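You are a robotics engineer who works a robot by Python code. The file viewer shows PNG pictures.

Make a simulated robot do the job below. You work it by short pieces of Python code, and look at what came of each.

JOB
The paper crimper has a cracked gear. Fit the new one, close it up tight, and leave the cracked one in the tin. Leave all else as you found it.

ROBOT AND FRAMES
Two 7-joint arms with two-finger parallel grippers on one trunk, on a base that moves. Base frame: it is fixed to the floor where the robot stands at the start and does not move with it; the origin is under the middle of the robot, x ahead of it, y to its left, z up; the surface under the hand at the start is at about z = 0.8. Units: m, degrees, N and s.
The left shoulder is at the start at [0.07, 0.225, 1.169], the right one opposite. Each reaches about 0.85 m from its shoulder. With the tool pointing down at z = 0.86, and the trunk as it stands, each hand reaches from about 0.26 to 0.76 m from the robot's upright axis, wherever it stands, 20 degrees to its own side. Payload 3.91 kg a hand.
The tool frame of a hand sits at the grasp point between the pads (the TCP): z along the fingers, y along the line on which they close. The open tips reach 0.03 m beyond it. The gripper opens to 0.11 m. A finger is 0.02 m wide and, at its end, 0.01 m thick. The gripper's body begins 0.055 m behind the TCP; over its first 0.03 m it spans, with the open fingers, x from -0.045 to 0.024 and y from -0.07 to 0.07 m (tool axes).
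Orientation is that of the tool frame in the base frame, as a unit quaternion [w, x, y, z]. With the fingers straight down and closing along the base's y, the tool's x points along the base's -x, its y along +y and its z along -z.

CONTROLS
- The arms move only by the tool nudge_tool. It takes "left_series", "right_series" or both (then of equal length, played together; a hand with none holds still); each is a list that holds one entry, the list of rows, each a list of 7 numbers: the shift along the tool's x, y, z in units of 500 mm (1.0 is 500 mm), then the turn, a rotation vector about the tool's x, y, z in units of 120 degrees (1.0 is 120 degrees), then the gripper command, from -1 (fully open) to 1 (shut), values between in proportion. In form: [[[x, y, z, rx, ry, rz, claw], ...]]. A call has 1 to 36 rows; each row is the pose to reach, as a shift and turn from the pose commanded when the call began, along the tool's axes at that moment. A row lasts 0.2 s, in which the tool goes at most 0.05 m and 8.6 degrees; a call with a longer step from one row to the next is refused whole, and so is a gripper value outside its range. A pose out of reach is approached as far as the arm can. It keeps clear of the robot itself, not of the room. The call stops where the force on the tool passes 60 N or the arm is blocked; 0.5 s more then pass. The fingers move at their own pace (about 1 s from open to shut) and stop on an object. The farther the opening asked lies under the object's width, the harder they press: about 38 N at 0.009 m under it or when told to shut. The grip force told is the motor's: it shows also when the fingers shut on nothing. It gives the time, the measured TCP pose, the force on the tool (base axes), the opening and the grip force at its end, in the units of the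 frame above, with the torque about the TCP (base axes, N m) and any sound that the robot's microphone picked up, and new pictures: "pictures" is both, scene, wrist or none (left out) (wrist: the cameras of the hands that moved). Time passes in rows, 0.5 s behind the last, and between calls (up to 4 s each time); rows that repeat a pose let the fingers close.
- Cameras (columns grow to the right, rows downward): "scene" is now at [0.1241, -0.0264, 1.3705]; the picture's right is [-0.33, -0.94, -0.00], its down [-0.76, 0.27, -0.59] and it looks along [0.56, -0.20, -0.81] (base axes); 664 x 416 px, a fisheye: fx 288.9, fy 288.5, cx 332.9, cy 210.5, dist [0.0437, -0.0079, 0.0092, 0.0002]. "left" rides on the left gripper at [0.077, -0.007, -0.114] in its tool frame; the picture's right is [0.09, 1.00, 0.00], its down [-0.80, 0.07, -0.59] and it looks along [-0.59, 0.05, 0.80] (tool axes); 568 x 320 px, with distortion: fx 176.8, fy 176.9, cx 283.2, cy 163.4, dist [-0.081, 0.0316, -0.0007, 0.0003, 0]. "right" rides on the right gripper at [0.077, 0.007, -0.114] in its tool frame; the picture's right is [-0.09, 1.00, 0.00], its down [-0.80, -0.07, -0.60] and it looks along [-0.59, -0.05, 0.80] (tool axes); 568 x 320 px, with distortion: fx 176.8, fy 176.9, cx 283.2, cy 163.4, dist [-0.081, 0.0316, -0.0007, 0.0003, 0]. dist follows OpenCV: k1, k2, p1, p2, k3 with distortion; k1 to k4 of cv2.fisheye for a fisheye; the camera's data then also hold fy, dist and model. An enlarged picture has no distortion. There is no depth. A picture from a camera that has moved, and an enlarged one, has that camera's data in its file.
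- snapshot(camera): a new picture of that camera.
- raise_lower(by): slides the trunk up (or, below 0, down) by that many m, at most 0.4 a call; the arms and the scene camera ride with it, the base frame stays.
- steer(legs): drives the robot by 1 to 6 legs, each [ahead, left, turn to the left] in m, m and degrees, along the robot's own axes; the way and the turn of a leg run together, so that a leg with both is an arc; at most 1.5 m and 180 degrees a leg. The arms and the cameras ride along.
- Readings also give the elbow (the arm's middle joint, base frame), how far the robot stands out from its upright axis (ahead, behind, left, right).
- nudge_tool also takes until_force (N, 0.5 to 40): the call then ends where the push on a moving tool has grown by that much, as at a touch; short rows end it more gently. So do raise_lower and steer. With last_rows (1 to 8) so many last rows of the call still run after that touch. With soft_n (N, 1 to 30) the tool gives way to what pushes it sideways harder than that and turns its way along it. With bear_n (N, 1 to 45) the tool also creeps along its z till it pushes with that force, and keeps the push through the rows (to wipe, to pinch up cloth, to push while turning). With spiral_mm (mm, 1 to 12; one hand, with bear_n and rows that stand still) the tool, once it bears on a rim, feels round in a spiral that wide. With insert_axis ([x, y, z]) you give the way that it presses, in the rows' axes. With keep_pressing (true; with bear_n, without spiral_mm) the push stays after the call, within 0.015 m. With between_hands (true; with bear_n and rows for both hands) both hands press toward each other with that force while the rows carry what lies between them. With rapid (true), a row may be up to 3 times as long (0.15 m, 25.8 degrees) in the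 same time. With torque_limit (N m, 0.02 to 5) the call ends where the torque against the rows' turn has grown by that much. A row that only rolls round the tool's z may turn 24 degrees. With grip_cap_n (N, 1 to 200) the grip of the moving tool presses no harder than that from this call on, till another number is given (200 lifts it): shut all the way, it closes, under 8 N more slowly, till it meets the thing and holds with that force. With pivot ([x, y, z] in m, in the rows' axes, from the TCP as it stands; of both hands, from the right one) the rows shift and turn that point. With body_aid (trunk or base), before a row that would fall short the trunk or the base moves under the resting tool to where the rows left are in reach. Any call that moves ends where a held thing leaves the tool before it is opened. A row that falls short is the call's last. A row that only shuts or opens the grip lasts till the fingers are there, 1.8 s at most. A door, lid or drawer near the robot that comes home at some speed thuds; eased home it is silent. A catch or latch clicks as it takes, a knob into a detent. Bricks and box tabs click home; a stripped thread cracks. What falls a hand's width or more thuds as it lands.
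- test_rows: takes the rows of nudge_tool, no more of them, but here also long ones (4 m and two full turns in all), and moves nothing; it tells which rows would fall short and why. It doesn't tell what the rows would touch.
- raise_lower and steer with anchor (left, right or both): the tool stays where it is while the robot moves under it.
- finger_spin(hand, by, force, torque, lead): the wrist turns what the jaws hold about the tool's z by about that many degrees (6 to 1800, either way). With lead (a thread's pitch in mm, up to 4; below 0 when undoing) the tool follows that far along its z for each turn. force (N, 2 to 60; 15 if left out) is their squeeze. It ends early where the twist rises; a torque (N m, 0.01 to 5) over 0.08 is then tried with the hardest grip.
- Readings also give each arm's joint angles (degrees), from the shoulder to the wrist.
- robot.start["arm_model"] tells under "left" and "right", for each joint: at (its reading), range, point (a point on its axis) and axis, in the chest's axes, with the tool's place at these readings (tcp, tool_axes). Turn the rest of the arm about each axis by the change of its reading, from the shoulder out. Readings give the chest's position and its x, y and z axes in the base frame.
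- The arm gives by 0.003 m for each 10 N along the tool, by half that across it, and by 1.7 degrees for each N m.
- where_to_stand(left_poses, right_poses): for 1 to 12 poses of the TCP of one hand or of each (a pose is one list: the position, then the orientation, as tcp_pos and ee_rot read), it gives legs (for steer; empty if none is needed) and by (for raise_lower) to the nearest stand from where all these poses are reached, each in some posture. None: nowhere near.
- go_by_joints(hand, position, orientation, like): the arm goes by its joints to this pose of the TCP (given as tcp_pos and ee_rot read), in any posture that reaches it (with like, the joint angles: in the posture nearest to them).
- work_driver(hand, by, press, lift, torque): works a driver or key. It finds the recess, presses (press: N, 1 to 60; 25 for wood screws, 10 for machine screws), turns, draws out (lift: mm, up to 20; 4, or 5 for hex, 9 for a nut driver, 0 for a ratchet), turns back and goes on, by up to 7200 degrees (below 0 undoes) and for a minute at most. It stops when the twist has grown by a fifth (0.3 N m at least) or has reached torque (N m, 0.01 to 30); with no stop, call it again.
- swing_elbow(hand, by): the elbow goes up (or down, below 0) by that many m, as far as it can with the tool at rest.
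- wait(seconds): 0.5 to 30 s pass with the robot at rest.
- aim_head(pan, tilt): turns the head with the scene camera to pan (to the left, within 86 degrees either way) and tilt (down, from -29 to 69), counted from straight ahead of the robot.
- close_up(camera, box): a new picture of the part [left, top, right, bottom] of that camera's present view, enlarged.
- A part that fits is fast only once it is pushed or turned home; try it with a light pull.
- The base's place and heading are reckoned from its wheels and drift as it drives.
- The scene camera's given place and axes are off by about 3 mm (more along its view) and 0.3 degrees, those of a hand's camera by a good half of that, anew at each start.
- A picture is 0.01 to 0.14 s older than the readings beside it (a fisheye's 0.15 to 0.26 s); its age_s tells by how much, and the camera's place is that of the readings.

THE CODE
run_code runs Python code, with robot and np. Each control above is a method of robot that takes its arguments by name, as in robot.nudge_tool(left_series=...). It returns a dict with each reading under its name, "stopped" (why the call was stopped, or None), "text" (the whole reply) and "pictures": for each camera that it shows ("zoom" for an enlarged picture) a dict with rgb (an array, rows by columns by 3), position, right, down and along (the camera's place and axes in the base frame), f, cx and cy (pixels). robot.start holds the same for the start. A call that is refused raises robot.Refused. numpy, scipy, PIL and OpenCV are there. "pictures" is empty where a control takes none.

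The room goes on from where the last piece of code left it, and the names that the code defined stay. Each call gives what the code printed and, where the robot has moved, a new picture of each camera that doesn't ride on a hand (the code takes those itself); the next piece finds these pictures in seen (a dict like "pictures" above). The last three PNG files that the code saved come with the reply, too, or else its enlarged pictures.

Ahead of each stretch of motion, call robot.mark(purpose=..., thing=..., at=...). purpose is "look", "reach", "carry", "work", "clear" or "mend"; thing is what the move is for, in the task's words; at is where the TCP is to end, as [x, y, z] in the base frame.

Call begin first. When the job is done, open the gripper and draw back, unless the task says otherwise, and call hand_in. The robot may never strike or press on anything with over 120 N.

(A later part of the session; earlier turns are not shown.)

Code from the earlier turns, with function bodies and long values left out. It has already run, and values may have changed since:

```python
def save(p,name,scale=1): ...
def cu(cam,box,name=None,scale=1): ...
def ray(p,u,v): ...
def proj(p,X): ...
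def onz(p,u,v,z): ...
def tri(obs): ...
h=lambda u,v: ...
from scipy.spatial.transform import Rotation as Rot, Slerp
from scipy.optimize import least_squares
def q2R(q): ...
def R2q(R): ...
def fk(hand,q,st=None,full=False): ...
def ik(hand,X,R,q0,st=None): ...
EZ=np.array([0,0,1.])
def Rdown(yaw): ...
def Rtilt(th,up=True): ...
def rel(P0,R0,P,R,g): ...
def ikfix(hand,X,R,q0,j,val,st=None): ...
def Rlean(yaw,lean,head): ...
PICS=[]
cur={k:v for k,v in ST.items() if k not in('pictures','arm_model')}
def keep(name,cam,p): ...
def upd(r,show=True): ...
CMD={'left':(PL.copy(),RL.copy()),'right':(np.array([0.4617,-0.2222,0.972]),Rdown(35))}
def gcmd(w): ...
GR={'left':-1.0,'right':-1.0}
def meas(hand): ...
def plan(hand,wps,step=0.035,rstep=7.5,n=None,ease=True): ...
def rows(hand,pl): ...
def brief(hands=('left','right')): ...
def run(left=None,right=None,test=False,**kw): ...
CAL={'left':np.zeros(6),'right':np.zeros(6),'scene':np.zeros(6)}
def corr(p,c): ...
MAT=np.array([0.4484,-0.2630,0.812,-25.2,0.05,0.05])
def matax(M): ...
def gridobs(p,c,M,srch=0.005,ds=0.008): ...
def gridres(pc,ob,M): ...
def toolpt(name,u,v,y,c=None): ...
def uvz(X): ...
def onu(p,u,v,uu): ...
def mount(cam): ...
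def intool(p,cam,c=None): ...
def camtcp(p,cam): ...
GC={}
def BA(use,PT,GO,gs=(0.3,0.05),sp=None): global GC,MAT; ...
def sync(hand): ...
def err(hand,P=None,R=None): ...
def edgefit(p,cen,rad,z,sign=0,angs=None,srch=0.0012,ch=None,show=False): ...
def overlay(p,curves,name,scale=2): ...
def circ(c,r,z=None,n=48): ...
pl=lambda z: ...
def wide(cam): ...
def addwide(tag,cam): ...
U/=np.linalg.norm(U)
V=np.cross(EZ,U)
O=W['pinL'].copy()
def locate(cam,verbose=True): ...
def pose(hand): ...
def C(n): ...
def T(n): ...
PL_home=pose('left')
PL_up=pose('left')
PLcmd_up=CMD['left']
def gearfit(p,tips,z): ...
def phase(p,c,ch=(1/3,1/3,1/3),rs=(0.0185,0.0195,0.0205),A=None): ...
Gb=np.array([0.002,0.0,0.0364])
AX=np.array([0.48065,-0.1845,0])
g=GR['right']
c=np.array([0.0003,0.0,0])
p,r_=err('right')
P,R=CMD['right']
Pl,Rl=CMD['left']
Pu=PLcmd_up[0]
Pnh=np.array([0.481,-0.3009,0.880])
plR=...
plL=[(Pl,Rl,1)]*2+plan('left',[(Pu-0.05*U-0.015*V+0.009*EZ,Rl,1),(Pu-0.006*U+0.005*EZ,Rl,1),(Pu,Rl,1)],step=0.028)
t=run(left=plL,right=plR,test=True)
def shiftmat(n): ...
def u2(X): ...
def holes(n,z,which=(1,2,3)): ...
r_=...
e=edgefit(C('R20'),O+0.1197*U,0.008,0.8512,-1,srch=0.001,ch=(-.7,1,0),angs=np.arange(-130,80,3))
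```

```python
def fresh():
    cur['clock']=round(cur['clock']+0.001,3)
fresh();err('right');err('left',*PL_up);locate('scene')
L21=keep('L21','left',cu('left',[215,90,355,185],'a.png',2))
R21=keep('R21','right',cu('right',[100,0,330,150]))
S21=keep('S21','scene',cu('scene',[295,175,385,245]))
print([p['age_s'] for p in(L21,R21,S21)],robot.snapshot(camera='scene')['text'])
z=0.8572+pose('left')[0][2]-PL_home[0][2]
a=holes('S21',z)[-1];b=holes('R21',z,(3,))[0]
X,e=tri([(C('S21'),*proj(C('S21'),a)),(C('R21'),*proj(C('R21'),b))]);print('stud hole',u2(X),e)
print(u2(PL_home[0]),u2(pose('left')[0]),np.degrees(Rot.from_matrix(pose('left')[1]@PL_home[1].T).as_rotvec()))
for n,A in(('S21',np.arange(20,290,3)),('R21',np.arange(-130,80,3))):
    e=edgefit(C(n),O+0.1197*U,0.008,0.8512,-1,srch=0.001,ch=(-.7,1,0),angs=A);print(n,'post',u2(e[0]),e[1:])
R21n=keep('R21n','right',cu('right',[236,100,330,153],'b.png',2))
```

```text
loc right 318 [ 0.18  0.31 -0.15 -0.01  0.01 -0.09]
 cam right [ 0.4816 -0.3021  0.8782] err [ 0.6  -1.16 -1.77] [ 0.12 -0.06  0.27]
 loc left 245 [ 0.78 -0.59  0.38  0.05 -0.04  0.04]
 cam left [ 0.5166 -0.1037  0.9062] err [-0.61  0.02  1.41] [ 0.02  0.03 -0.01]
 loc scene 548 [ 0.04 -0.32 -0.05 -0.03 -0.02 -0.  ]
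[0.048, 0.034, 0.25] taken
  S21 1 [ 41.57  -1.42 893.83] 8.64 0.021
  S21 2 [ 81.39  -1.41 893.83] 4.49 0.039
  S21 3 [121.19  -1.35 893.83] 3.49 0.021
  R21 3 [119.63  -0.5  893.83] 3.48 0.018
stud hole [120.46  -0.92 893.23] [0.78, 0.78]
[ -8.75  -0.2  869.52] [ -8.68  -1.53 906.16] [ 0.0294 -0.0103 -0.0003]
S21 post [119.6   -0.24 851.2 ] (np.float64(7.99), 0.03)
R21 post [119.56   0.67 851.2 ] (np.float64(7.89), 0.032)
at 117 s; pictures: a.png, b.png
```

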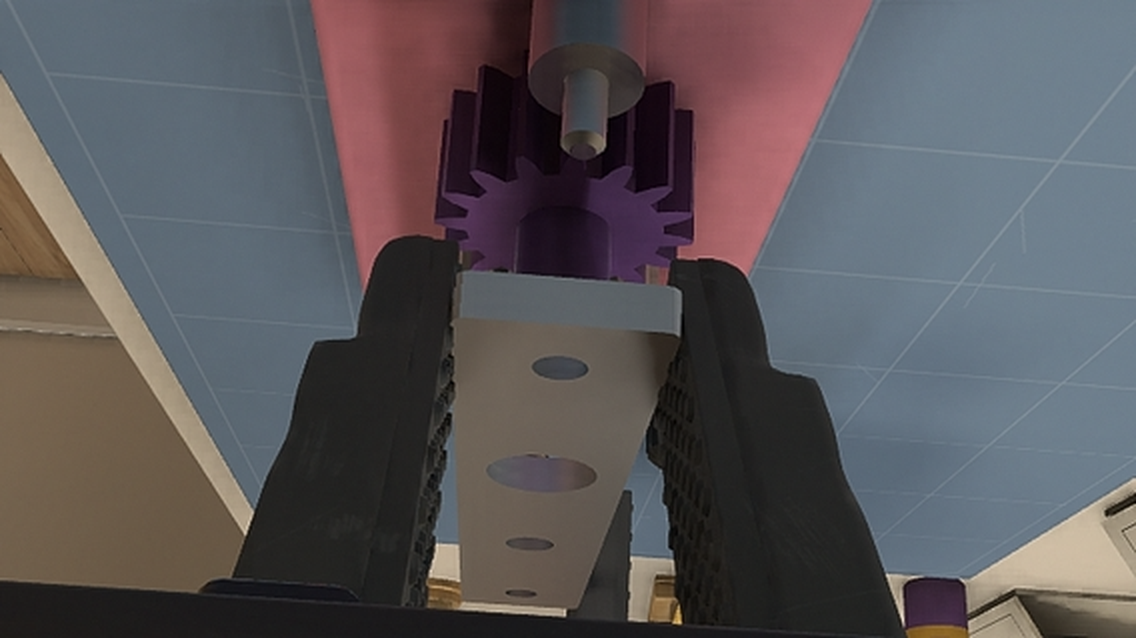

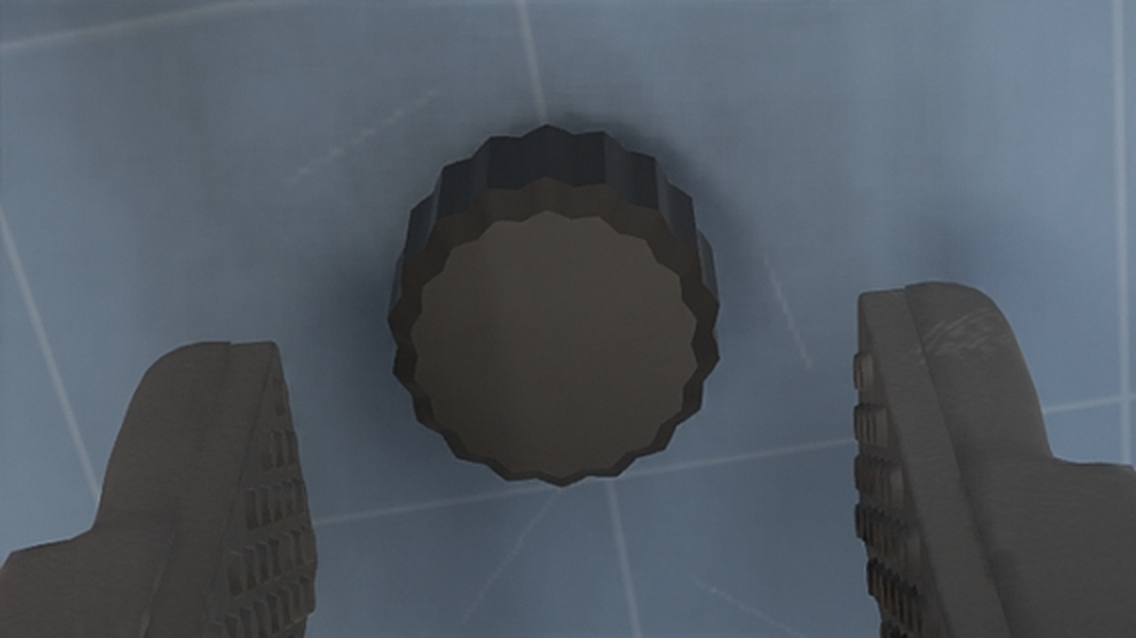

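```python
Nm=onz(C('R21n'),*h(554,343),0.8327);print(Nm)
sync('left');sync('right');Pl,Rl=CMD['left'];P,R=CMD['right']
c=np.r_[(PL_home[0]-Pl)[:2],0]
ds=(0.002,0.005,0.008,0.012,0.017,0.021,0.024,0.026,0.028,0.030,0.032,0.034,0.0355,0.037,0.038,0.039,0.040)
plL=[(Pl+c-EZ*d,Rl,1) for d in ds]
Png=np.r_[Nm[:2],0.8482]
plR=plan('right',[(Png+0.018*EZ,Rdown(240.2),gcmd(0.04)),(Png,Rdown(240.2),gcmd(0.036))],n=11)
run(left=plL,right=plR,until_force=5)
err('right');err('left',*PL_home);locate('scene')
L22=keep('L22','left',cu('left',[220,110,350,185],'a.png',2))
R22=keep('R22','right',cu('right',[80,0,330,180],'b.png',2))
R22n=keep('R22n','right',cu('right',[236,118,330,171]))
S22=keep('S22','scene',cu('scene',[295,175,385,245],'c.png',1.5))
```

```text
[ 0.4802 -0.3009  0.8327]
t 121.4 stopped: stopped in row 17 (left hand): the force on the tool changed by as much as was asked; the commanded pose now lies on the row's line, as far along as the tool got | ["left joints allow a turn about the tool's z of: [250.0, -150.0]", "right joints allow a turn about the tool's z of: [280.0, -70.0]", "stopped in row 17 (left hand): the force on the tool changed by as much as was asked; the commanded pose now lies on the row's line, as far along as the tool got"]
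  left [ 0.5182 -0.1051  0.8691] err mm [ 0.4 -0.9  2.9] deg [ 0.05 -0.06 -0.07] F [-1.3, 0.1, -0.7] T [-0.05, 0.05, -0.01] w 0.0263 37.3 q [96.6, 5.3, -117.4, 68.1, -38.4, 40.3, 53.5]
  right [ 0.4796 -0.3019  0.8492] err mm [-0.6 -1.   1. ] deg [-0.21  0.14  0.06] F [0.8, 0.4, -0.7] T [-0.03, -0.04, 0.01] w 0.0361 0.0 q [109.3, 52.9, -126.0, 100.0, -68.1, 7.6, -105.4]
 loc right 266 [-0.08 -0.33 -0.8   0.01  0.01 -0.04]
 cam right [ 0.48   -0.3008  0.8497] err [-0.17  0.13  1.46] [-0.22  0.22  0.12]
 loc left 211 [ 0.13 -0.03  0.7  -0.08 -0.01 -0.08]
 cam left [ 0.5186 -0.1045  0.8695] err [ 0.74 -0.26 -0.05] [-0.07  0.06 -0.06]
 loc scene 547 [ 0.06 -0.37  0.09 -0.03 -0.02 -0.  ]
at 121 s; pictures: scene, a.png, b.png, c.png
```

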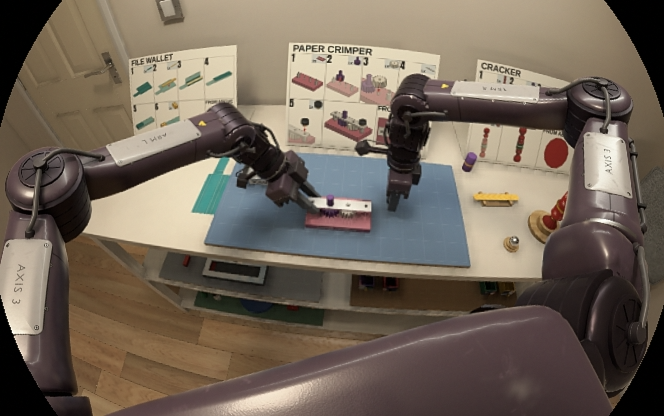

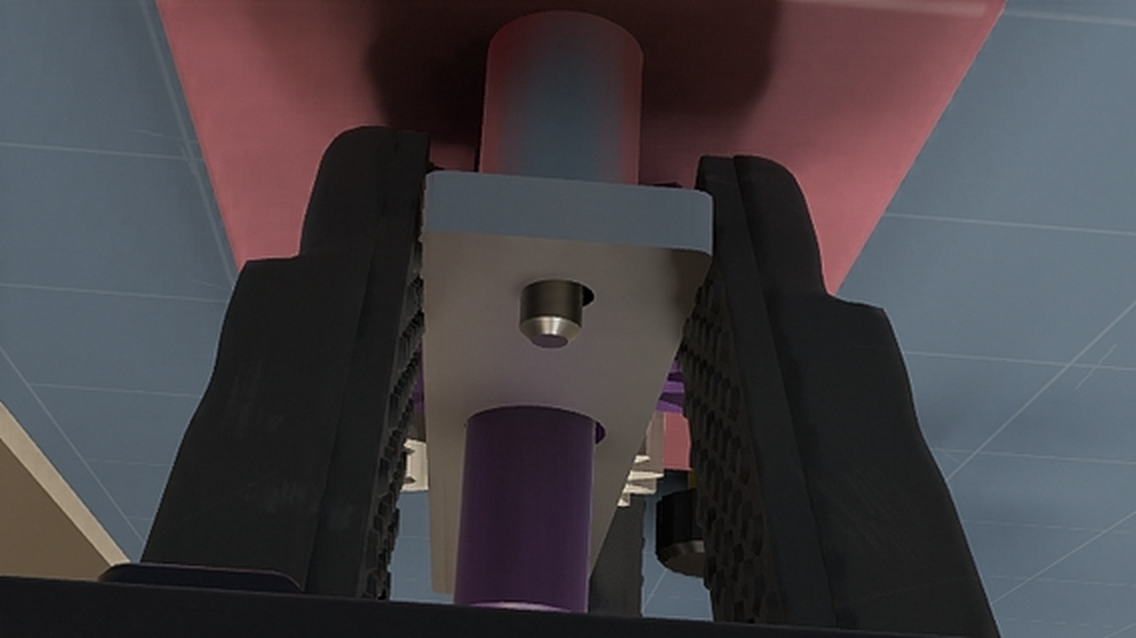

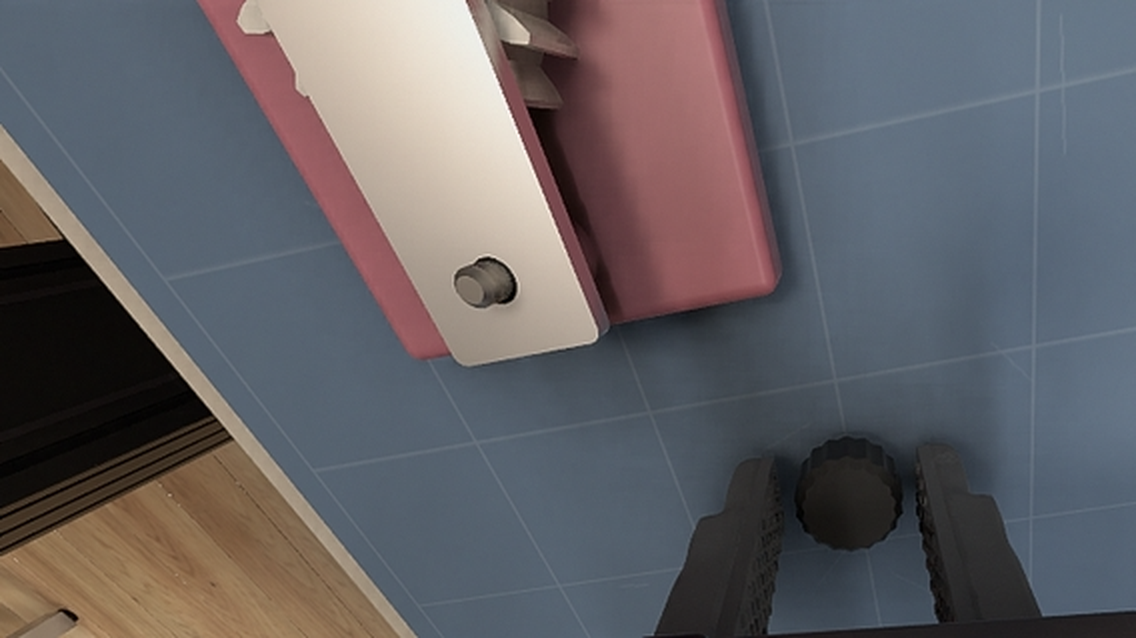

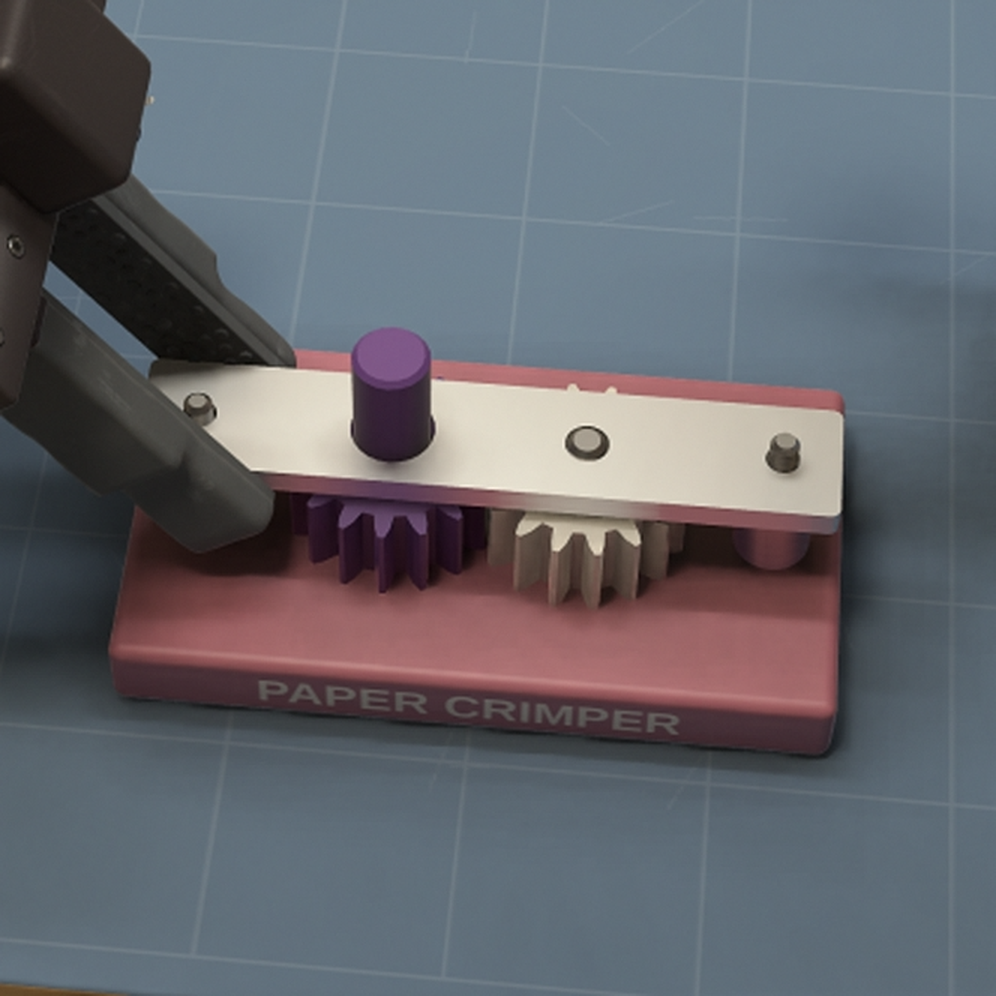

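```python
sync('left');sync('right');P,R=CMD['right'];g=gcmd(0.021)
Rn=Rdown(240.2);Pg=np.r_[Nm[:2],0.8485]
robot.mark(purpose='reach',thing='thumb nut of the paper crimper',at=[float(a) for a in Pg])
run(right=[(Pg,Rn,gcmd(0.032)),(Pg,Rn,gcmd(0.028)),(Pg,Rn,g)])
p,r_=err('right');PR_nutgrip=(p,r_)
R23=keep('R23','right',cu('right',[236,118,330,171],'a.png',2))
ST_=O+0.11958*U-0.0000*V
Nb=r_.T@(np.r_[Nm[:2],0.8119]-p);Nb[1]=0;print(Nb)
sync('right');P,R=CMD['right']
Rs=Rot.from_euler('z',45,degrees=True).as_matrix()@R;sl_=Slerp([0,1],Rot.from_matrix([R,Rs]))
Pab=ST_+0.8675*EZ-Rs@Nb
plR=plan('right',[(P+0.035*EZ-0.002*U,sl_(0.15).as_matrix(),g),(Pab+0.012*EZ+0.035*U+0.028*V,sl_(0.55).as_matrix(),g),(Pab+0.010*EZ+0.002*U+0.002*V,Rs,g),(Pab,Rs,g)],step=0.016)
t=run(right=plR,test=True)
if 'every row' in t and 0.025<cur['right_grip_width']<0.029:
    robot.mark(purpose='carry',thing='thumb nut of the paper crimper',at=[float(a) for a in Pab-0.006*EZ])
    run(right=plR);p,r_=err('right');print('nut bottom',p+r_@Nb-ST_)
    R24=keep('R24','right',cu('right',[236,118,330,171]))
    R24b=keep('R24b','right',cu('right',[230,60,400,175],'b.png',2))
    S24=keep('S24','scene',cu('scene',[320,165,400,235],'c.png',1.5))
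```

```text
t 122.2 stopped: None | ["right joints allow a turn about the tool's z of: [280.0, -70.0]"]
  left [ 0.5182 -0.1051  0.8692] err mm [-0.4 -0.6 -0.3] deg [ 0.14 -0.13 -0.01] F [-0.6, -0.4, -0.9] T [0.0, 0.0, -0.01] w 0.0263 37.4 q [96.6, 5.3, -117.4, 68.1, -38.4, 40.3, 53.5]
  right [ 0.4781 -0.3012  0.8484] err mm [-2.1 -0.3 -0.1] deg [-0.24 -0.27  0.21] F [-1.1, 0.3, 0.4] T [0.03, 0.03, -0.04] w 0.0266 22.1 q [109.2, 53.2, -126.0, 100.5, -67.9, 6.9, -105.2]
 loc right 270 [ 1.1  -0.59 -0.66  0.01  0.04 -0.04]
 cam right [ 0.4793 -0.3005  0.8487] err [-0.85  0.41  0.25] [-0.29 -0.21  0.15]
[0.0002 0.     0.0369]
11 every row is in reach
t 124.7 stopped: None | ["right joints allow a turn about the tool's z of: [310.0, -40.0]"]
  left [ 0.5184 -0.1049  0.8692] err mm [-0.2 -0.4 -0.3] deg [ 0.14 -0.13 -0.01] F [-0.7, 0.4, 0.3] T [-0.03, 0.03, 0.0] w 0.0263 37.3 q [96.7, 5.2, -117.4, 68.1, -38.5, 40.4, 53.6]
  right [ 0.4643 -0.2223  0.9033] err mm [ 0.8 -1.7 -1.1] deg [ 0.33  0.14 -0.39] F [0.4, 0.2, -0.5] T [-0.01, 0.0, 0.03] w 0.0266 21.9 q [116.4, 45.6, -123.4, 108.7, -70.7, 12.6, -135.0]
 loc right 313 [ 0.52 -0.23 -0.36 -0.04  0.01 -0.09]
 cam right [ 0.4641 -0.2217  0.904 ] err [ 0.62 -1.08 -0.36] [ 0.27  0.29 -0.33]
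nut bottom [ 0.0004 -0.0009  0.8671]
at 125 s; pictures: scene, a.png, b.png, c.png
```

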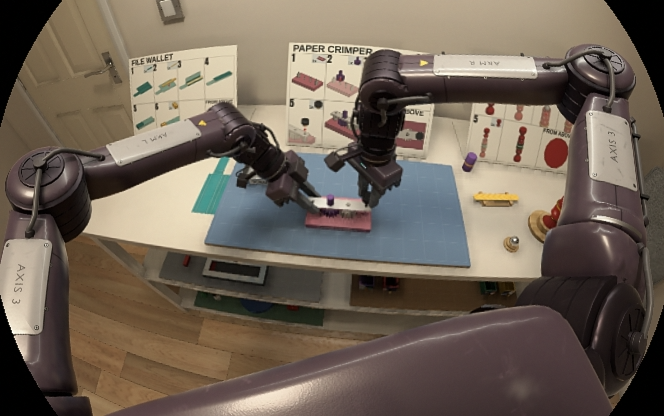

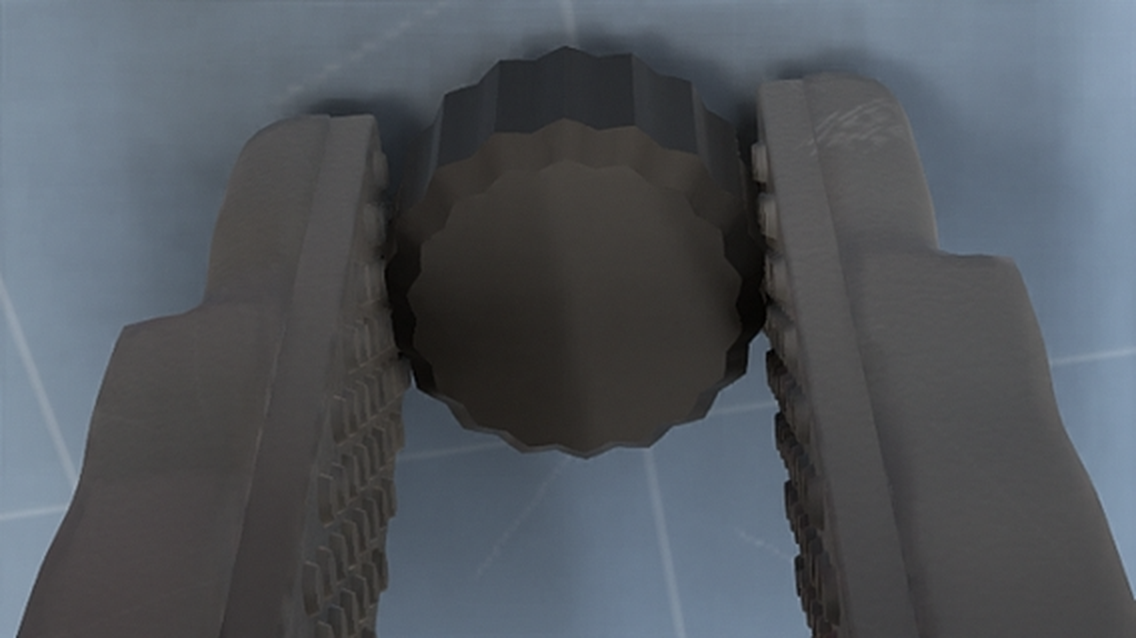

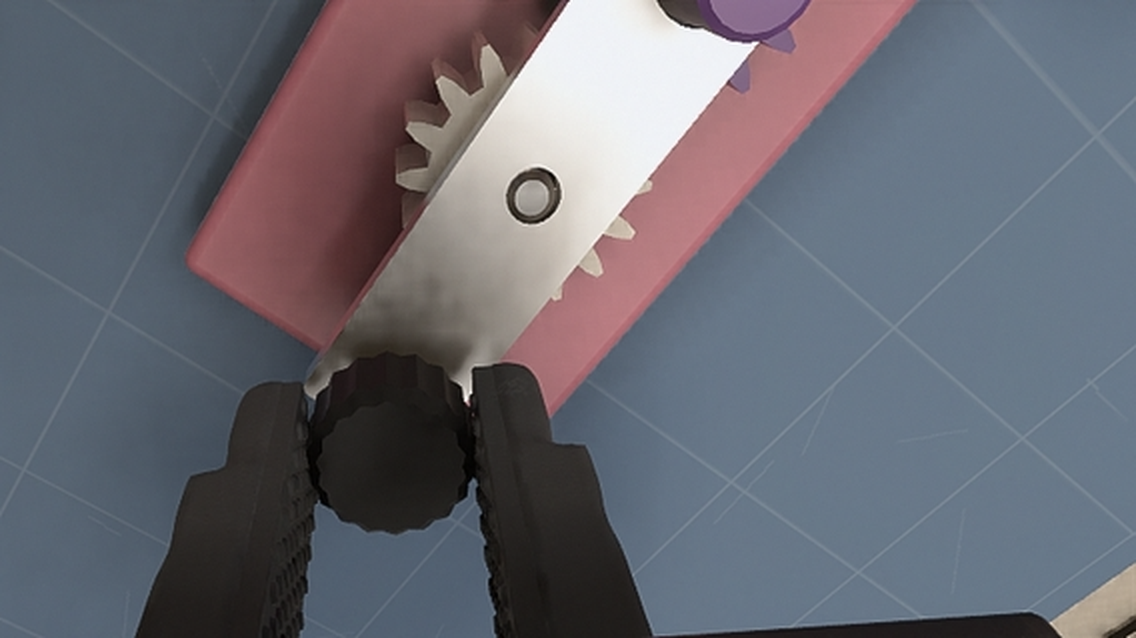

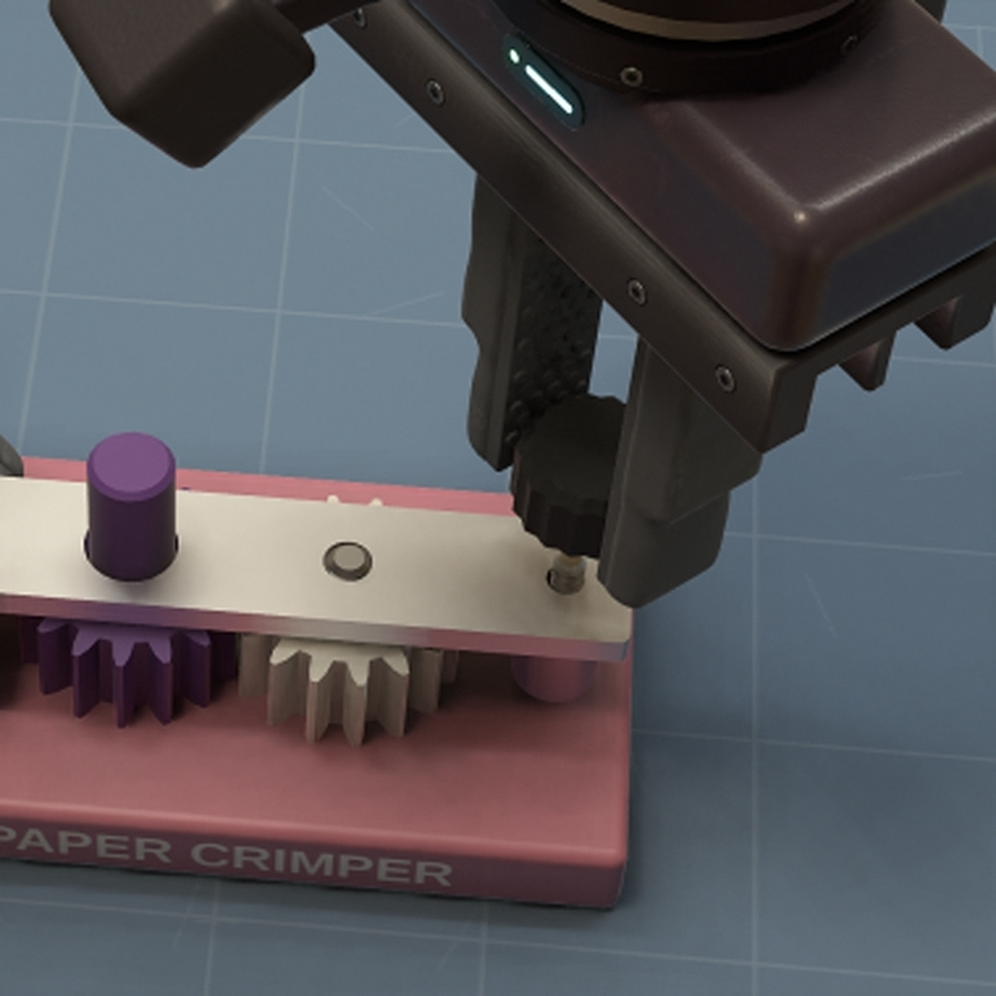

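```python
a=edgefit(C('R24b'),AX,0.0028,0.8587,-1,srch=0.0009);print('axle',a,u2(a[0]))
Nb=np.array([-0.0002,0,0.0369])
stud=np.r_[a[0][:2],0]+0.0399*U;print(stud,ST_)
stud=(stud+np.array([0.4638,-0.2205,0]))/2
sync('right');P,R=CMD['right'];g=GR['right'];Rs=Rdown(285)
run(right=[(stud+z*EZ-Rs@Nb,Rs,g) for z in(0.866,0.8645,0.863,0.862,0.861,0.860,0.859,0.858)],until_force=3)
p,r_=err('right');print('nut bottom',p+r_@Nb-stud)
R25=keep('R25','right',cu('right',[236,118,330,171],'b.png',2))
S25=keep('S25','scene',cu('scene',[320,165,400,235],'c.png',1.5))
```

```text
axle (array([ 0.4808, -0.1845,  0.8587]), np.float64(2.8), 0.028) [ 79.67   0.31 858.7 ]
[ 0.4639 -0.2207  0.    ] [ 0.4637 -0.2205  0.    ]
t 126.7 stopped: stopped in row 7 (right hand): the force on the tool changed by as much as was asked; the commanded pose now lies on the row's line, as far along as the tool got | ["right joints allow a turn about the tool's z of: [310.0, -40.0]", "stopped in row 7 (right hand): the force on the tool changed by as much as was asked; the commanded pose now lies on the row's line, as far along as the tool got"]
  left [ 0.5183 -0.1052  0.8692] err mm [-0.3 -0.7 -0.3] deg [ 0.14 -0.13 -0.01] F [-0.6, 0.8, -0.1] T [-0.02, 0.03, 0.03] w 0.0263 37.7 q [96.6, 5.2, -117.4, 68.1, -38.4, 40.3, 53.6]
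  right [ 0.4643 -0.221   0.8971] err mm [ 0.5 -0.6  2.2] deg [ 0.25 -0.05 -0.14] F [-1.7, -1.2, -0.6] T [-0.05, 0.07, -0.02] w 0.0266 21.8 q [115.5, 45.2, -123.6, 108.3, -70.2, 12.0, -134.9]
 loc right 301 [-0.06  0.22  0.04  0.04  0.02 -0.15]
 cam right [ 0.4643 -0.2208  0.8976] err [ 0.45 -0.41  2.69] [ 0.08  0.   -0.08]
nut bottom [ 0.0005 -0.0004  0.8607]
at 127 s; pictures: scene, b.png, c.png
```

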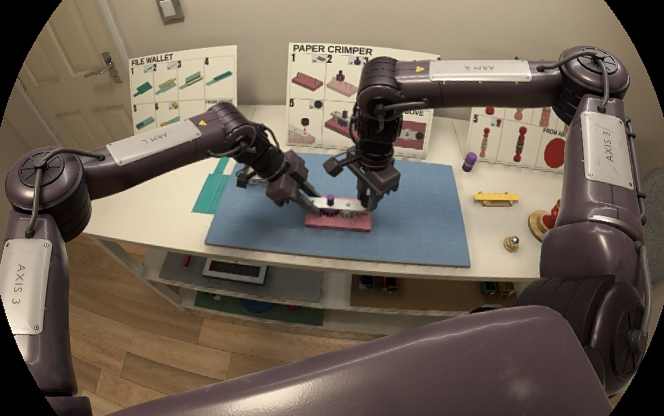

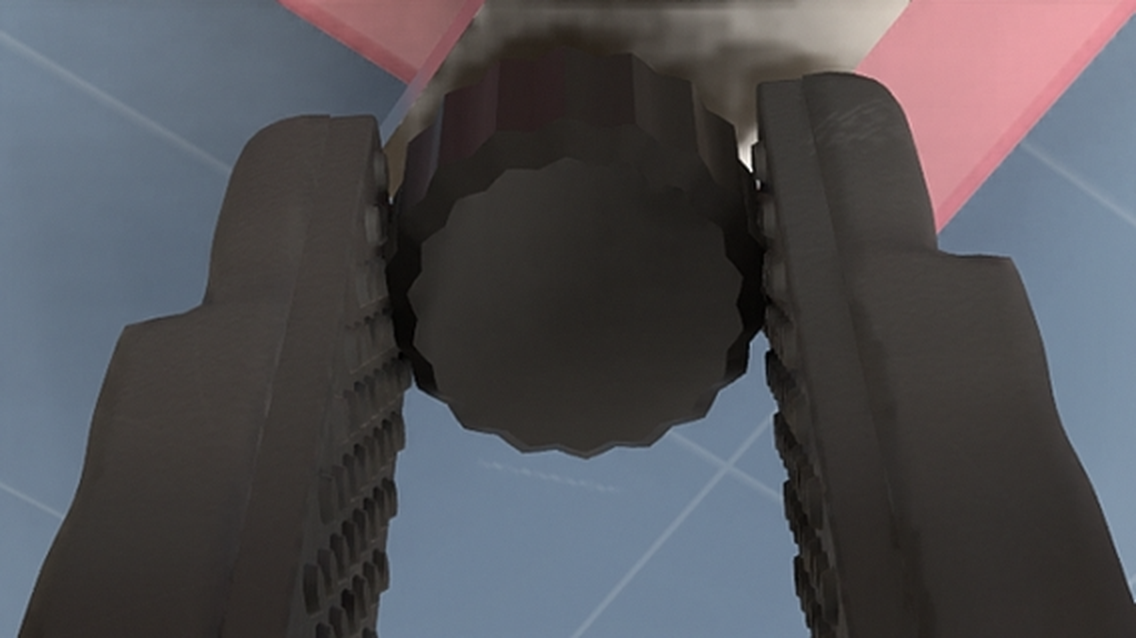

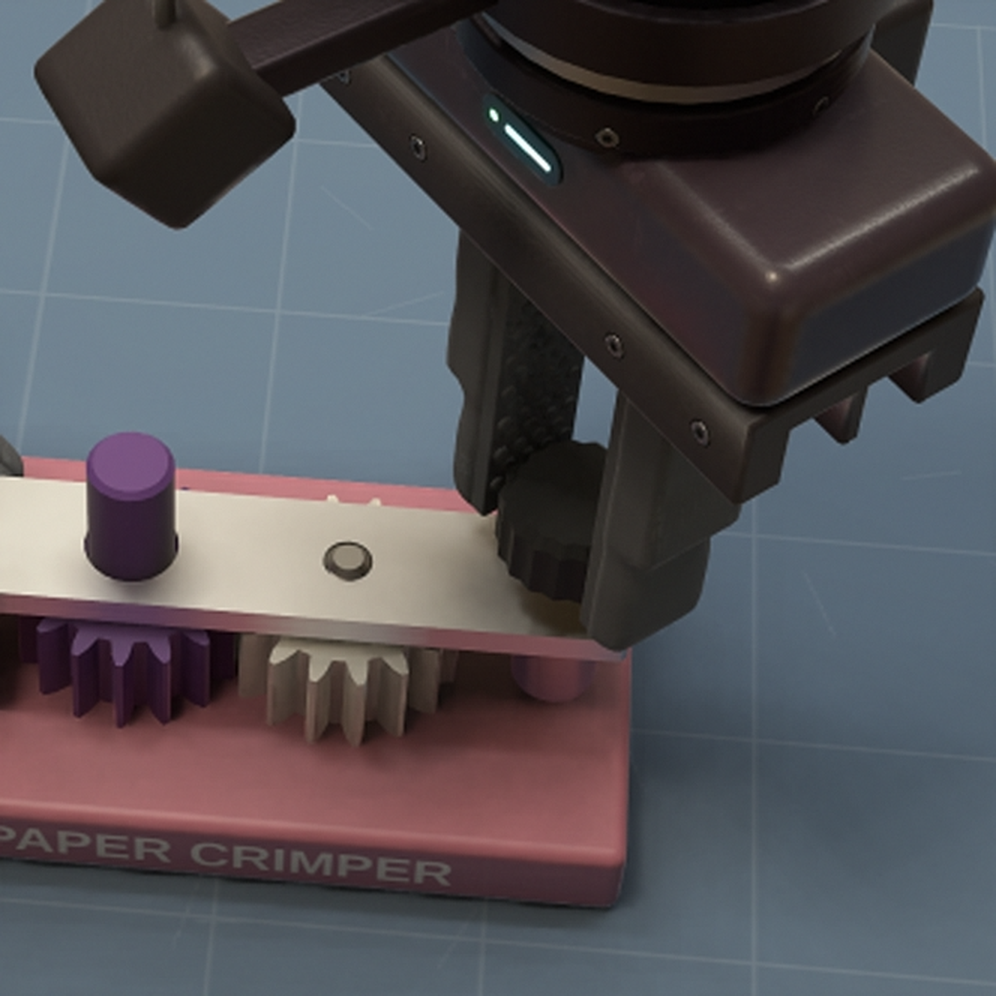

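```python
sync('right');P,R=CMD['right'];g=GR['right']
robot.mark(purpose='work',thing='thumb nut of the paper crimper',at=[float(a) for a in P-0.0036*EZ])
d=R.T@np.array([-0.0004,0.0001,0])/0.5
angs=[8,24]+list(range(44,245,20))+[252]
r=upd(robot.nudge_tool(right_series=[[[float(d[0]),float(d[1]),0.0,0.0,0.0,a/120,g] for a in angs]],bear_n=3,torque_limit=0.25))
p,r_=err('right');print('nut bottom',p+r_@Nb-stud)
R26=keep('R26','right',cu('right',[236,118,330,171],'b.png',2))
S26=keep('S26','scene',cu('scene',[280,160,390,250],'c.png',1.5))
```

```text
clock: 129.9
left_tcp_pos: [0.5184, -0.1049, 0.8692]
left_ee_rot: [0.162, 0.804, 0.514, -0.253]
left_contact_force: [0.3, 0.1, -0.4]
left_ft_torque: [0.05, 0.0, 0.01]
left_grip_width: 0.0263
left_grip_force: 37.8
left_joint angles: [96.6, 5.2, -117.5, 68.0, -38.4, 40.3, 53.6]
left_elbow: [0.3683, 0.2335, 1.1918]
right_tcp_pos: [0.463, -0.2217, 0.8968]
right_ee_rot: [0.0, -0.284, 0.959, 0.0]
right_contact_force: [-1.2, 0.6, 2.4]
right_ft_torque: [-0.03, -0.07, 0.01]
right_grip_width: 0.0266
right_grip_force: 21.5
right_joint angles: [96.6, 49.6, -98.9, 105.6, -85.0, 2.8, 112.8]
right_elbow: [0.2796, -0.4434, 1.1874]
right joints allow a turn about the tool's z of: [60.0, -290.0]
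trunk travel left (down, up): [-0.661, 0.279]
robot x, y, heading: [-0.0018, -0.0011, 0.2]
stands out: [0.617, 0.265, 0.312, 0.513]
chest position: [0.0054, -0.0013, 1.1666]
chest axes: [[1.0, 0.0001, -0.0044], [-0.0001, 1.0, 0.0009], [0.0044, -0.0009, 1.0]]
head pan, tilt: [-19.4, 53.6]
 loc right 389 [-0.16  0.79 -1.19  0.06  0.16 -0.15]
 cam right [ 0.4642 -0.2204  0.8969] err [-0.12  0.44 -0.69] [ -0.13  -0.11 108.17]
nut bottom [0.0005 0.0003 0.86  ]
at 130 s; pictures: scene, b.png, c.png
```

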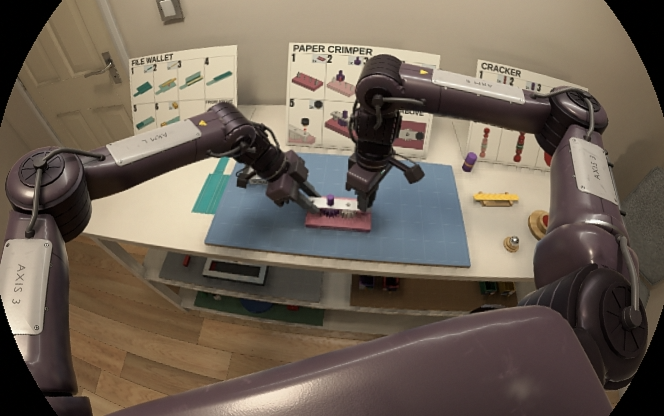

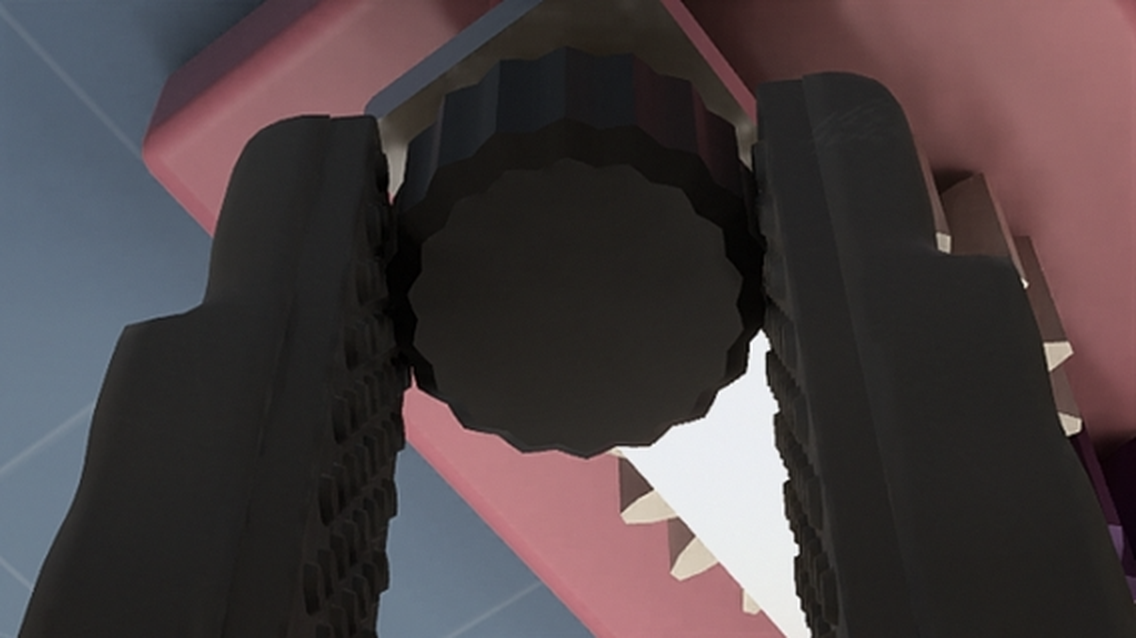

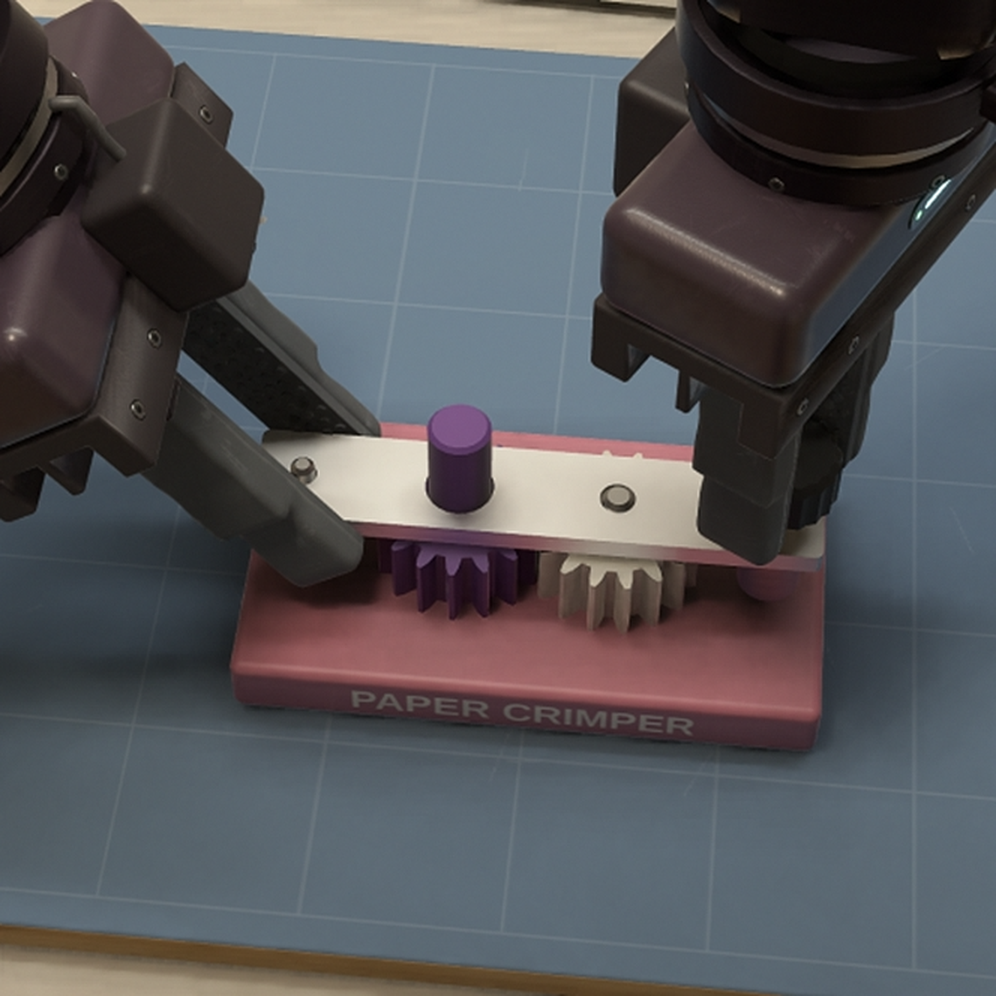

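```python
r=upd(robot.finger_spin(hand='right',by=1500,force=15,torque=0.5,lead=1.0))
p,r_=err('right');err('left',*PL_home)
L27=keep('L27','left',cu('left',[220,110,350,185],'a.png',2))
R27=keep('R27','right',cu('right',[236,118,330,171],'b.png',2))
S27=keep('S27','scene',cu('scene',[280,160,390,250],'c.png',1.5));locate('scene')
```

```text
clock: 191.3
left_tcp_pos: [0.5184, -0.1054, 0.8691]
left_ee_rot: [0.161, 0.804, 0.514, -0.254]
left_contact_force: [-0.6, -0.4, 0.2]
left_mean force: [-0.02, 0.06, 0.08]
left_ft_torque: [-0.07, 0.03, 0.0]
left_grip_width: 0.0263
left_grip_force: 37.4
left_joint angles: [96.3, 5.1, -117.6, 67.9, -38.2, 40.2, 53.4]
left_elbow: [0.3715, 0.2319, 1.1915]
right_tcp_pos: [0.4633, -0.222, 0.8946]
right_ee_rot: [-0.003, 0.168, 0.986, -0.001]
right_contact_force: [-0.8, 0.1, -0.1]
right_mean force: [-0.08, 0.31, -0.43]
right_ft_torque: [0.02, 0.0, 0.01]
right_grip_width: 0.0421
right_grip_force: 0.1
right_joint angles: [96.9, 49.4, -100.4, 105.5, -84.0, 2.9, 165.1]
right_elbow: [0.2791, -0.4394, 1.1944]
trunk travel left (down, up): [-0.661, 0.279]
robot x, y, heading: [-0.0018, -0.0011, 0.2]
stands out: [0.617, 0.265, 0.311, 0.513]
chest position: [0.005, -0.0011, 1.168]
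chest axes: [[1.0, -0.0001, -0.0047], [0.0001, 1.0, 0.0014], [0.0047, -0.0014, 1.0]]
head pan, tilt: [-19.4, 53.6]
fingers rolled: 1078.0
strokes: 11
 loc right 380 [-0.33  0.98 -0.15 -0.   -0.08 -0.08]
 cam right [ 0.4636 -0.2211  0.8939] err [-0.63 -0.29 -3.66] [-0.12  0.23 55.77]
 loc left 210 [ 0.03  0.02  0.69 -0.08 -0.02 -0.08]
 cam left [ 0.5187 -0.1047  0.8695] err [ 0.83 -0.5  -0.07] [-0.04  0.03 -0.08]
 loc scene 483 [-0.51 -0.28 -0.32 -0.02 -0.02 -0.03]
at 191 s; pictures: scene, a.png, b.png, c.png
```

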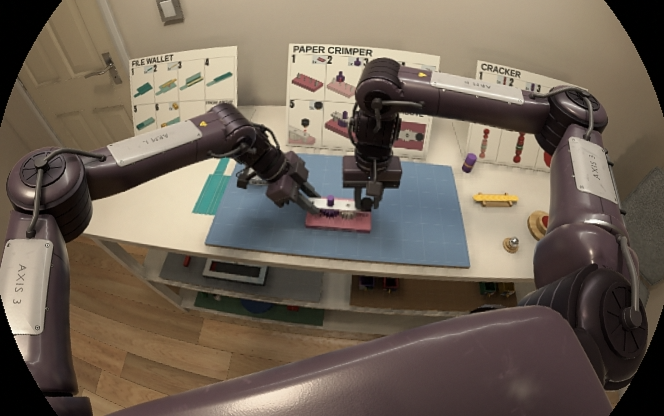

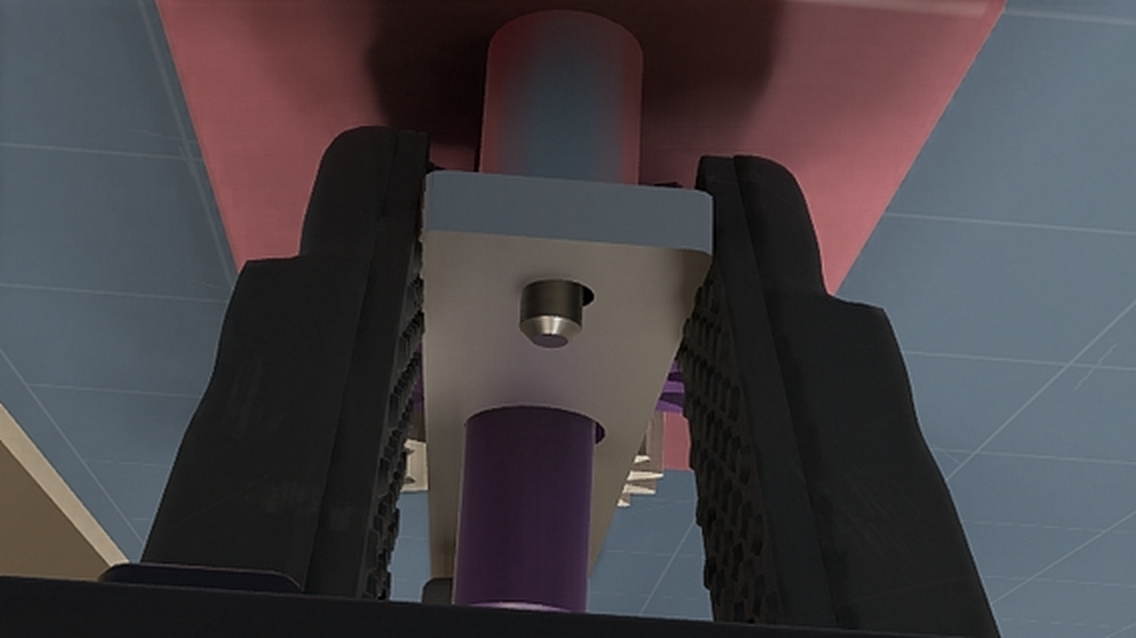

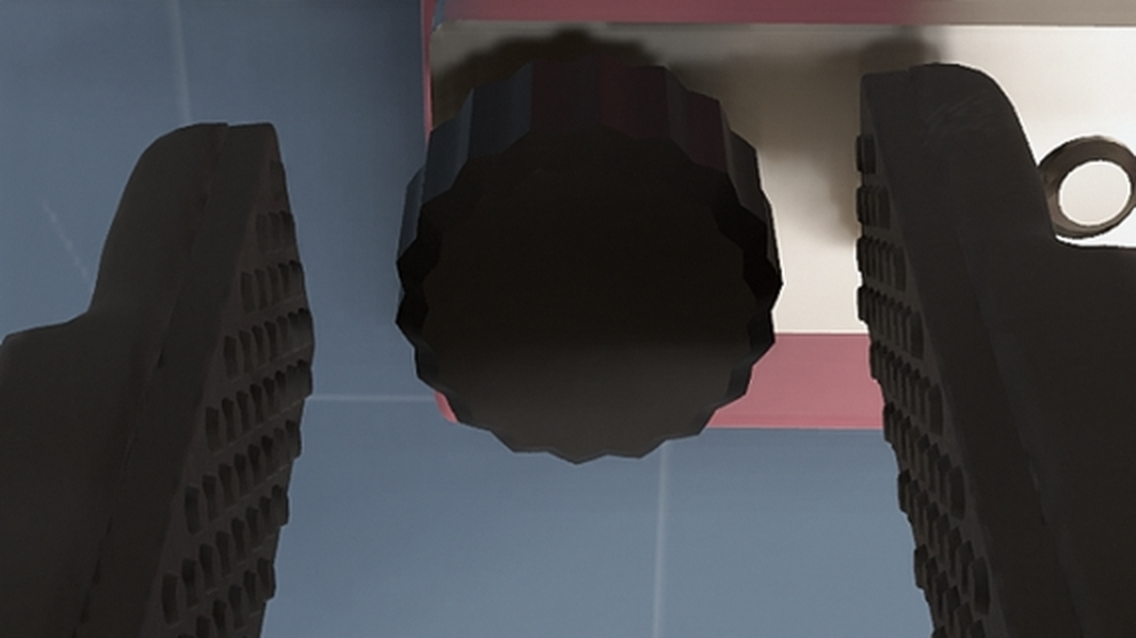

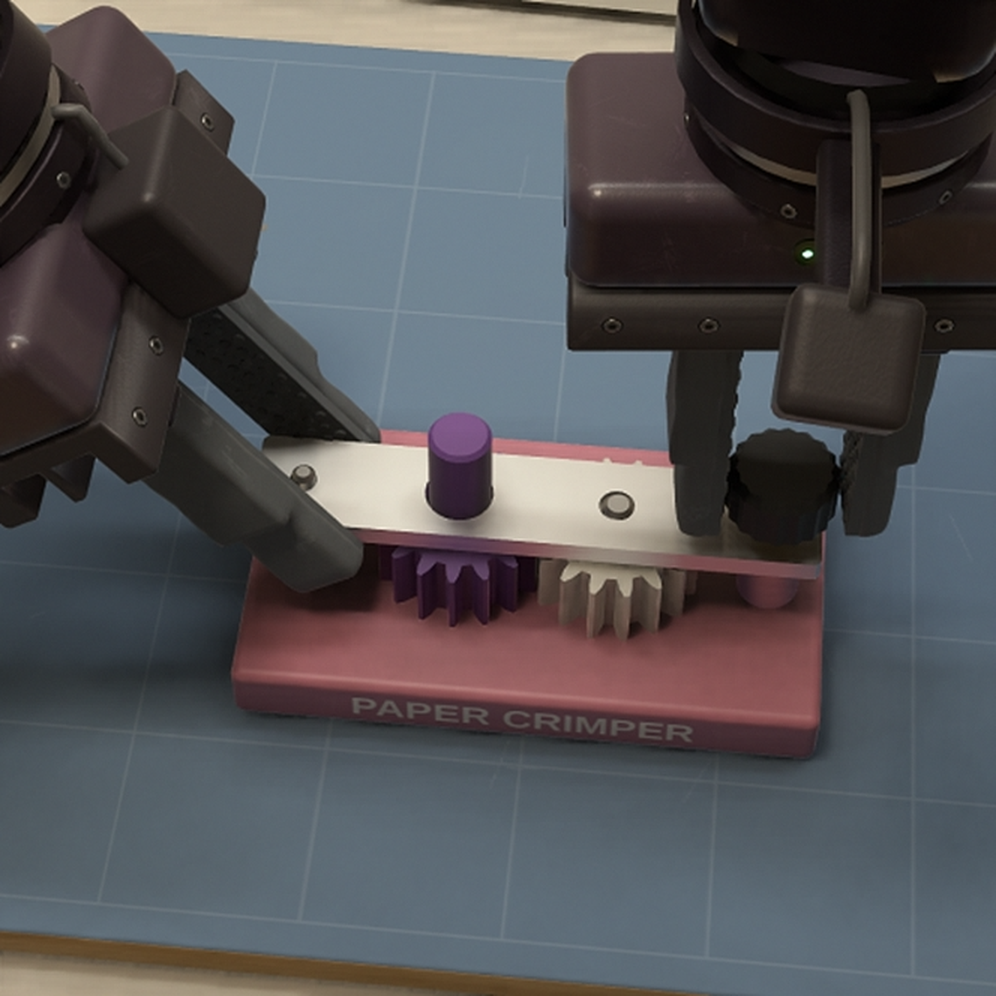

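```python
r=upd(robot.finger_spin(hand='right',by=360,force=15,torque=0.5,lead=1.0))
p,r_=err('right');err('left',*PL_home)
L28=keep('L28','left',cu('left',[220,110,350,185],'a.png',2))
R28=keep('R28','right',cu('right',[236,118,330,171],'b.png',2))
S28=keep('S28','scene',cu('scene',[280,160,390,250],'c.png',1.5));locate('scene')
```

```text
clock: 218.1
left_tcp_pos: [0.5183, -0.1048, 0.869]
left_ee_rot: [0.163, 0.803, 0.513, -0.255]
left_contact_force: [-0.8, -1.4, -0.3]
left_mean force: [0.21, -1.62, -0.26]
left_ft_torque: [-0.09, -0.08, -0.03]
left_grip_width: 0.0263
left_grip_force: 37.4
left_joint angles: [96.2, 5.5, -117.4, 68.1, -38.1, 40.1, 53.4]
left_elbow: [0.3706, 0.2374, 1.1935]
right_tcp_pos: [0.4626, -0.2215, 0.8941]
right_ee_rot: [-0.002, 0.993, -0.118, -0.002]
right_contact_force: [0.3, 0.1, -0.1]
right_mean force: [-0.74, 1.43, 0.26]
right_ft_torque: [-0.01, 0.02, -0.02]
right_grip_width: 0.0425
right_grip_force: 0.1
right_joint angles: [95.7, 49.9, -98.7, 105.5, -84.6, 2.5, -21.0]
right_elbow: [0.2785, -0.4425, 1.1873]
trunk travel left (down, up): [-0.664, 0.276]
robot x, y, heading: [-0.0018, -0.0011, 0.2]
stands out: [0.617, 0.265, 0.312, 0.514]
chest position: [0.0051, -0.0012, 1.1679]
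chest axes: [[1.0, -0.0001, -0.0048], [0.0001, 1.0, 0.0015], [0.0048, -0.0015, 1.0]]
head pan, tilt: [-19.4, 53.6]
fingers rolled: 163.0
strokes: 5
stopped: it turns too hard, or the strokes slip, at about 0.33 N m
 loc right 376 [-0.6  -1.18 -0.27  0.1  -0.04  0.02]
 cam right [ 0.4639 -0.2215  0.8949] err [-0.38 -0.75 -2.7 ] [  -0.04    0.66 -118.51]
 loc left 211 [ 0.92  0.13 -0.1  -0.03 -0.03 -0.08]
 cam left [ 0.5185 -0.1043  0.8693] err [ 0.68 -0.06 -0.23] [-0.3   0.01  0.04]
 loc scene 485 [-0.11 -0.25 -0.14 -0.03 -0.02 -0.01]
at 218 s; pictures: scene, a.png, b.png, c.png
```

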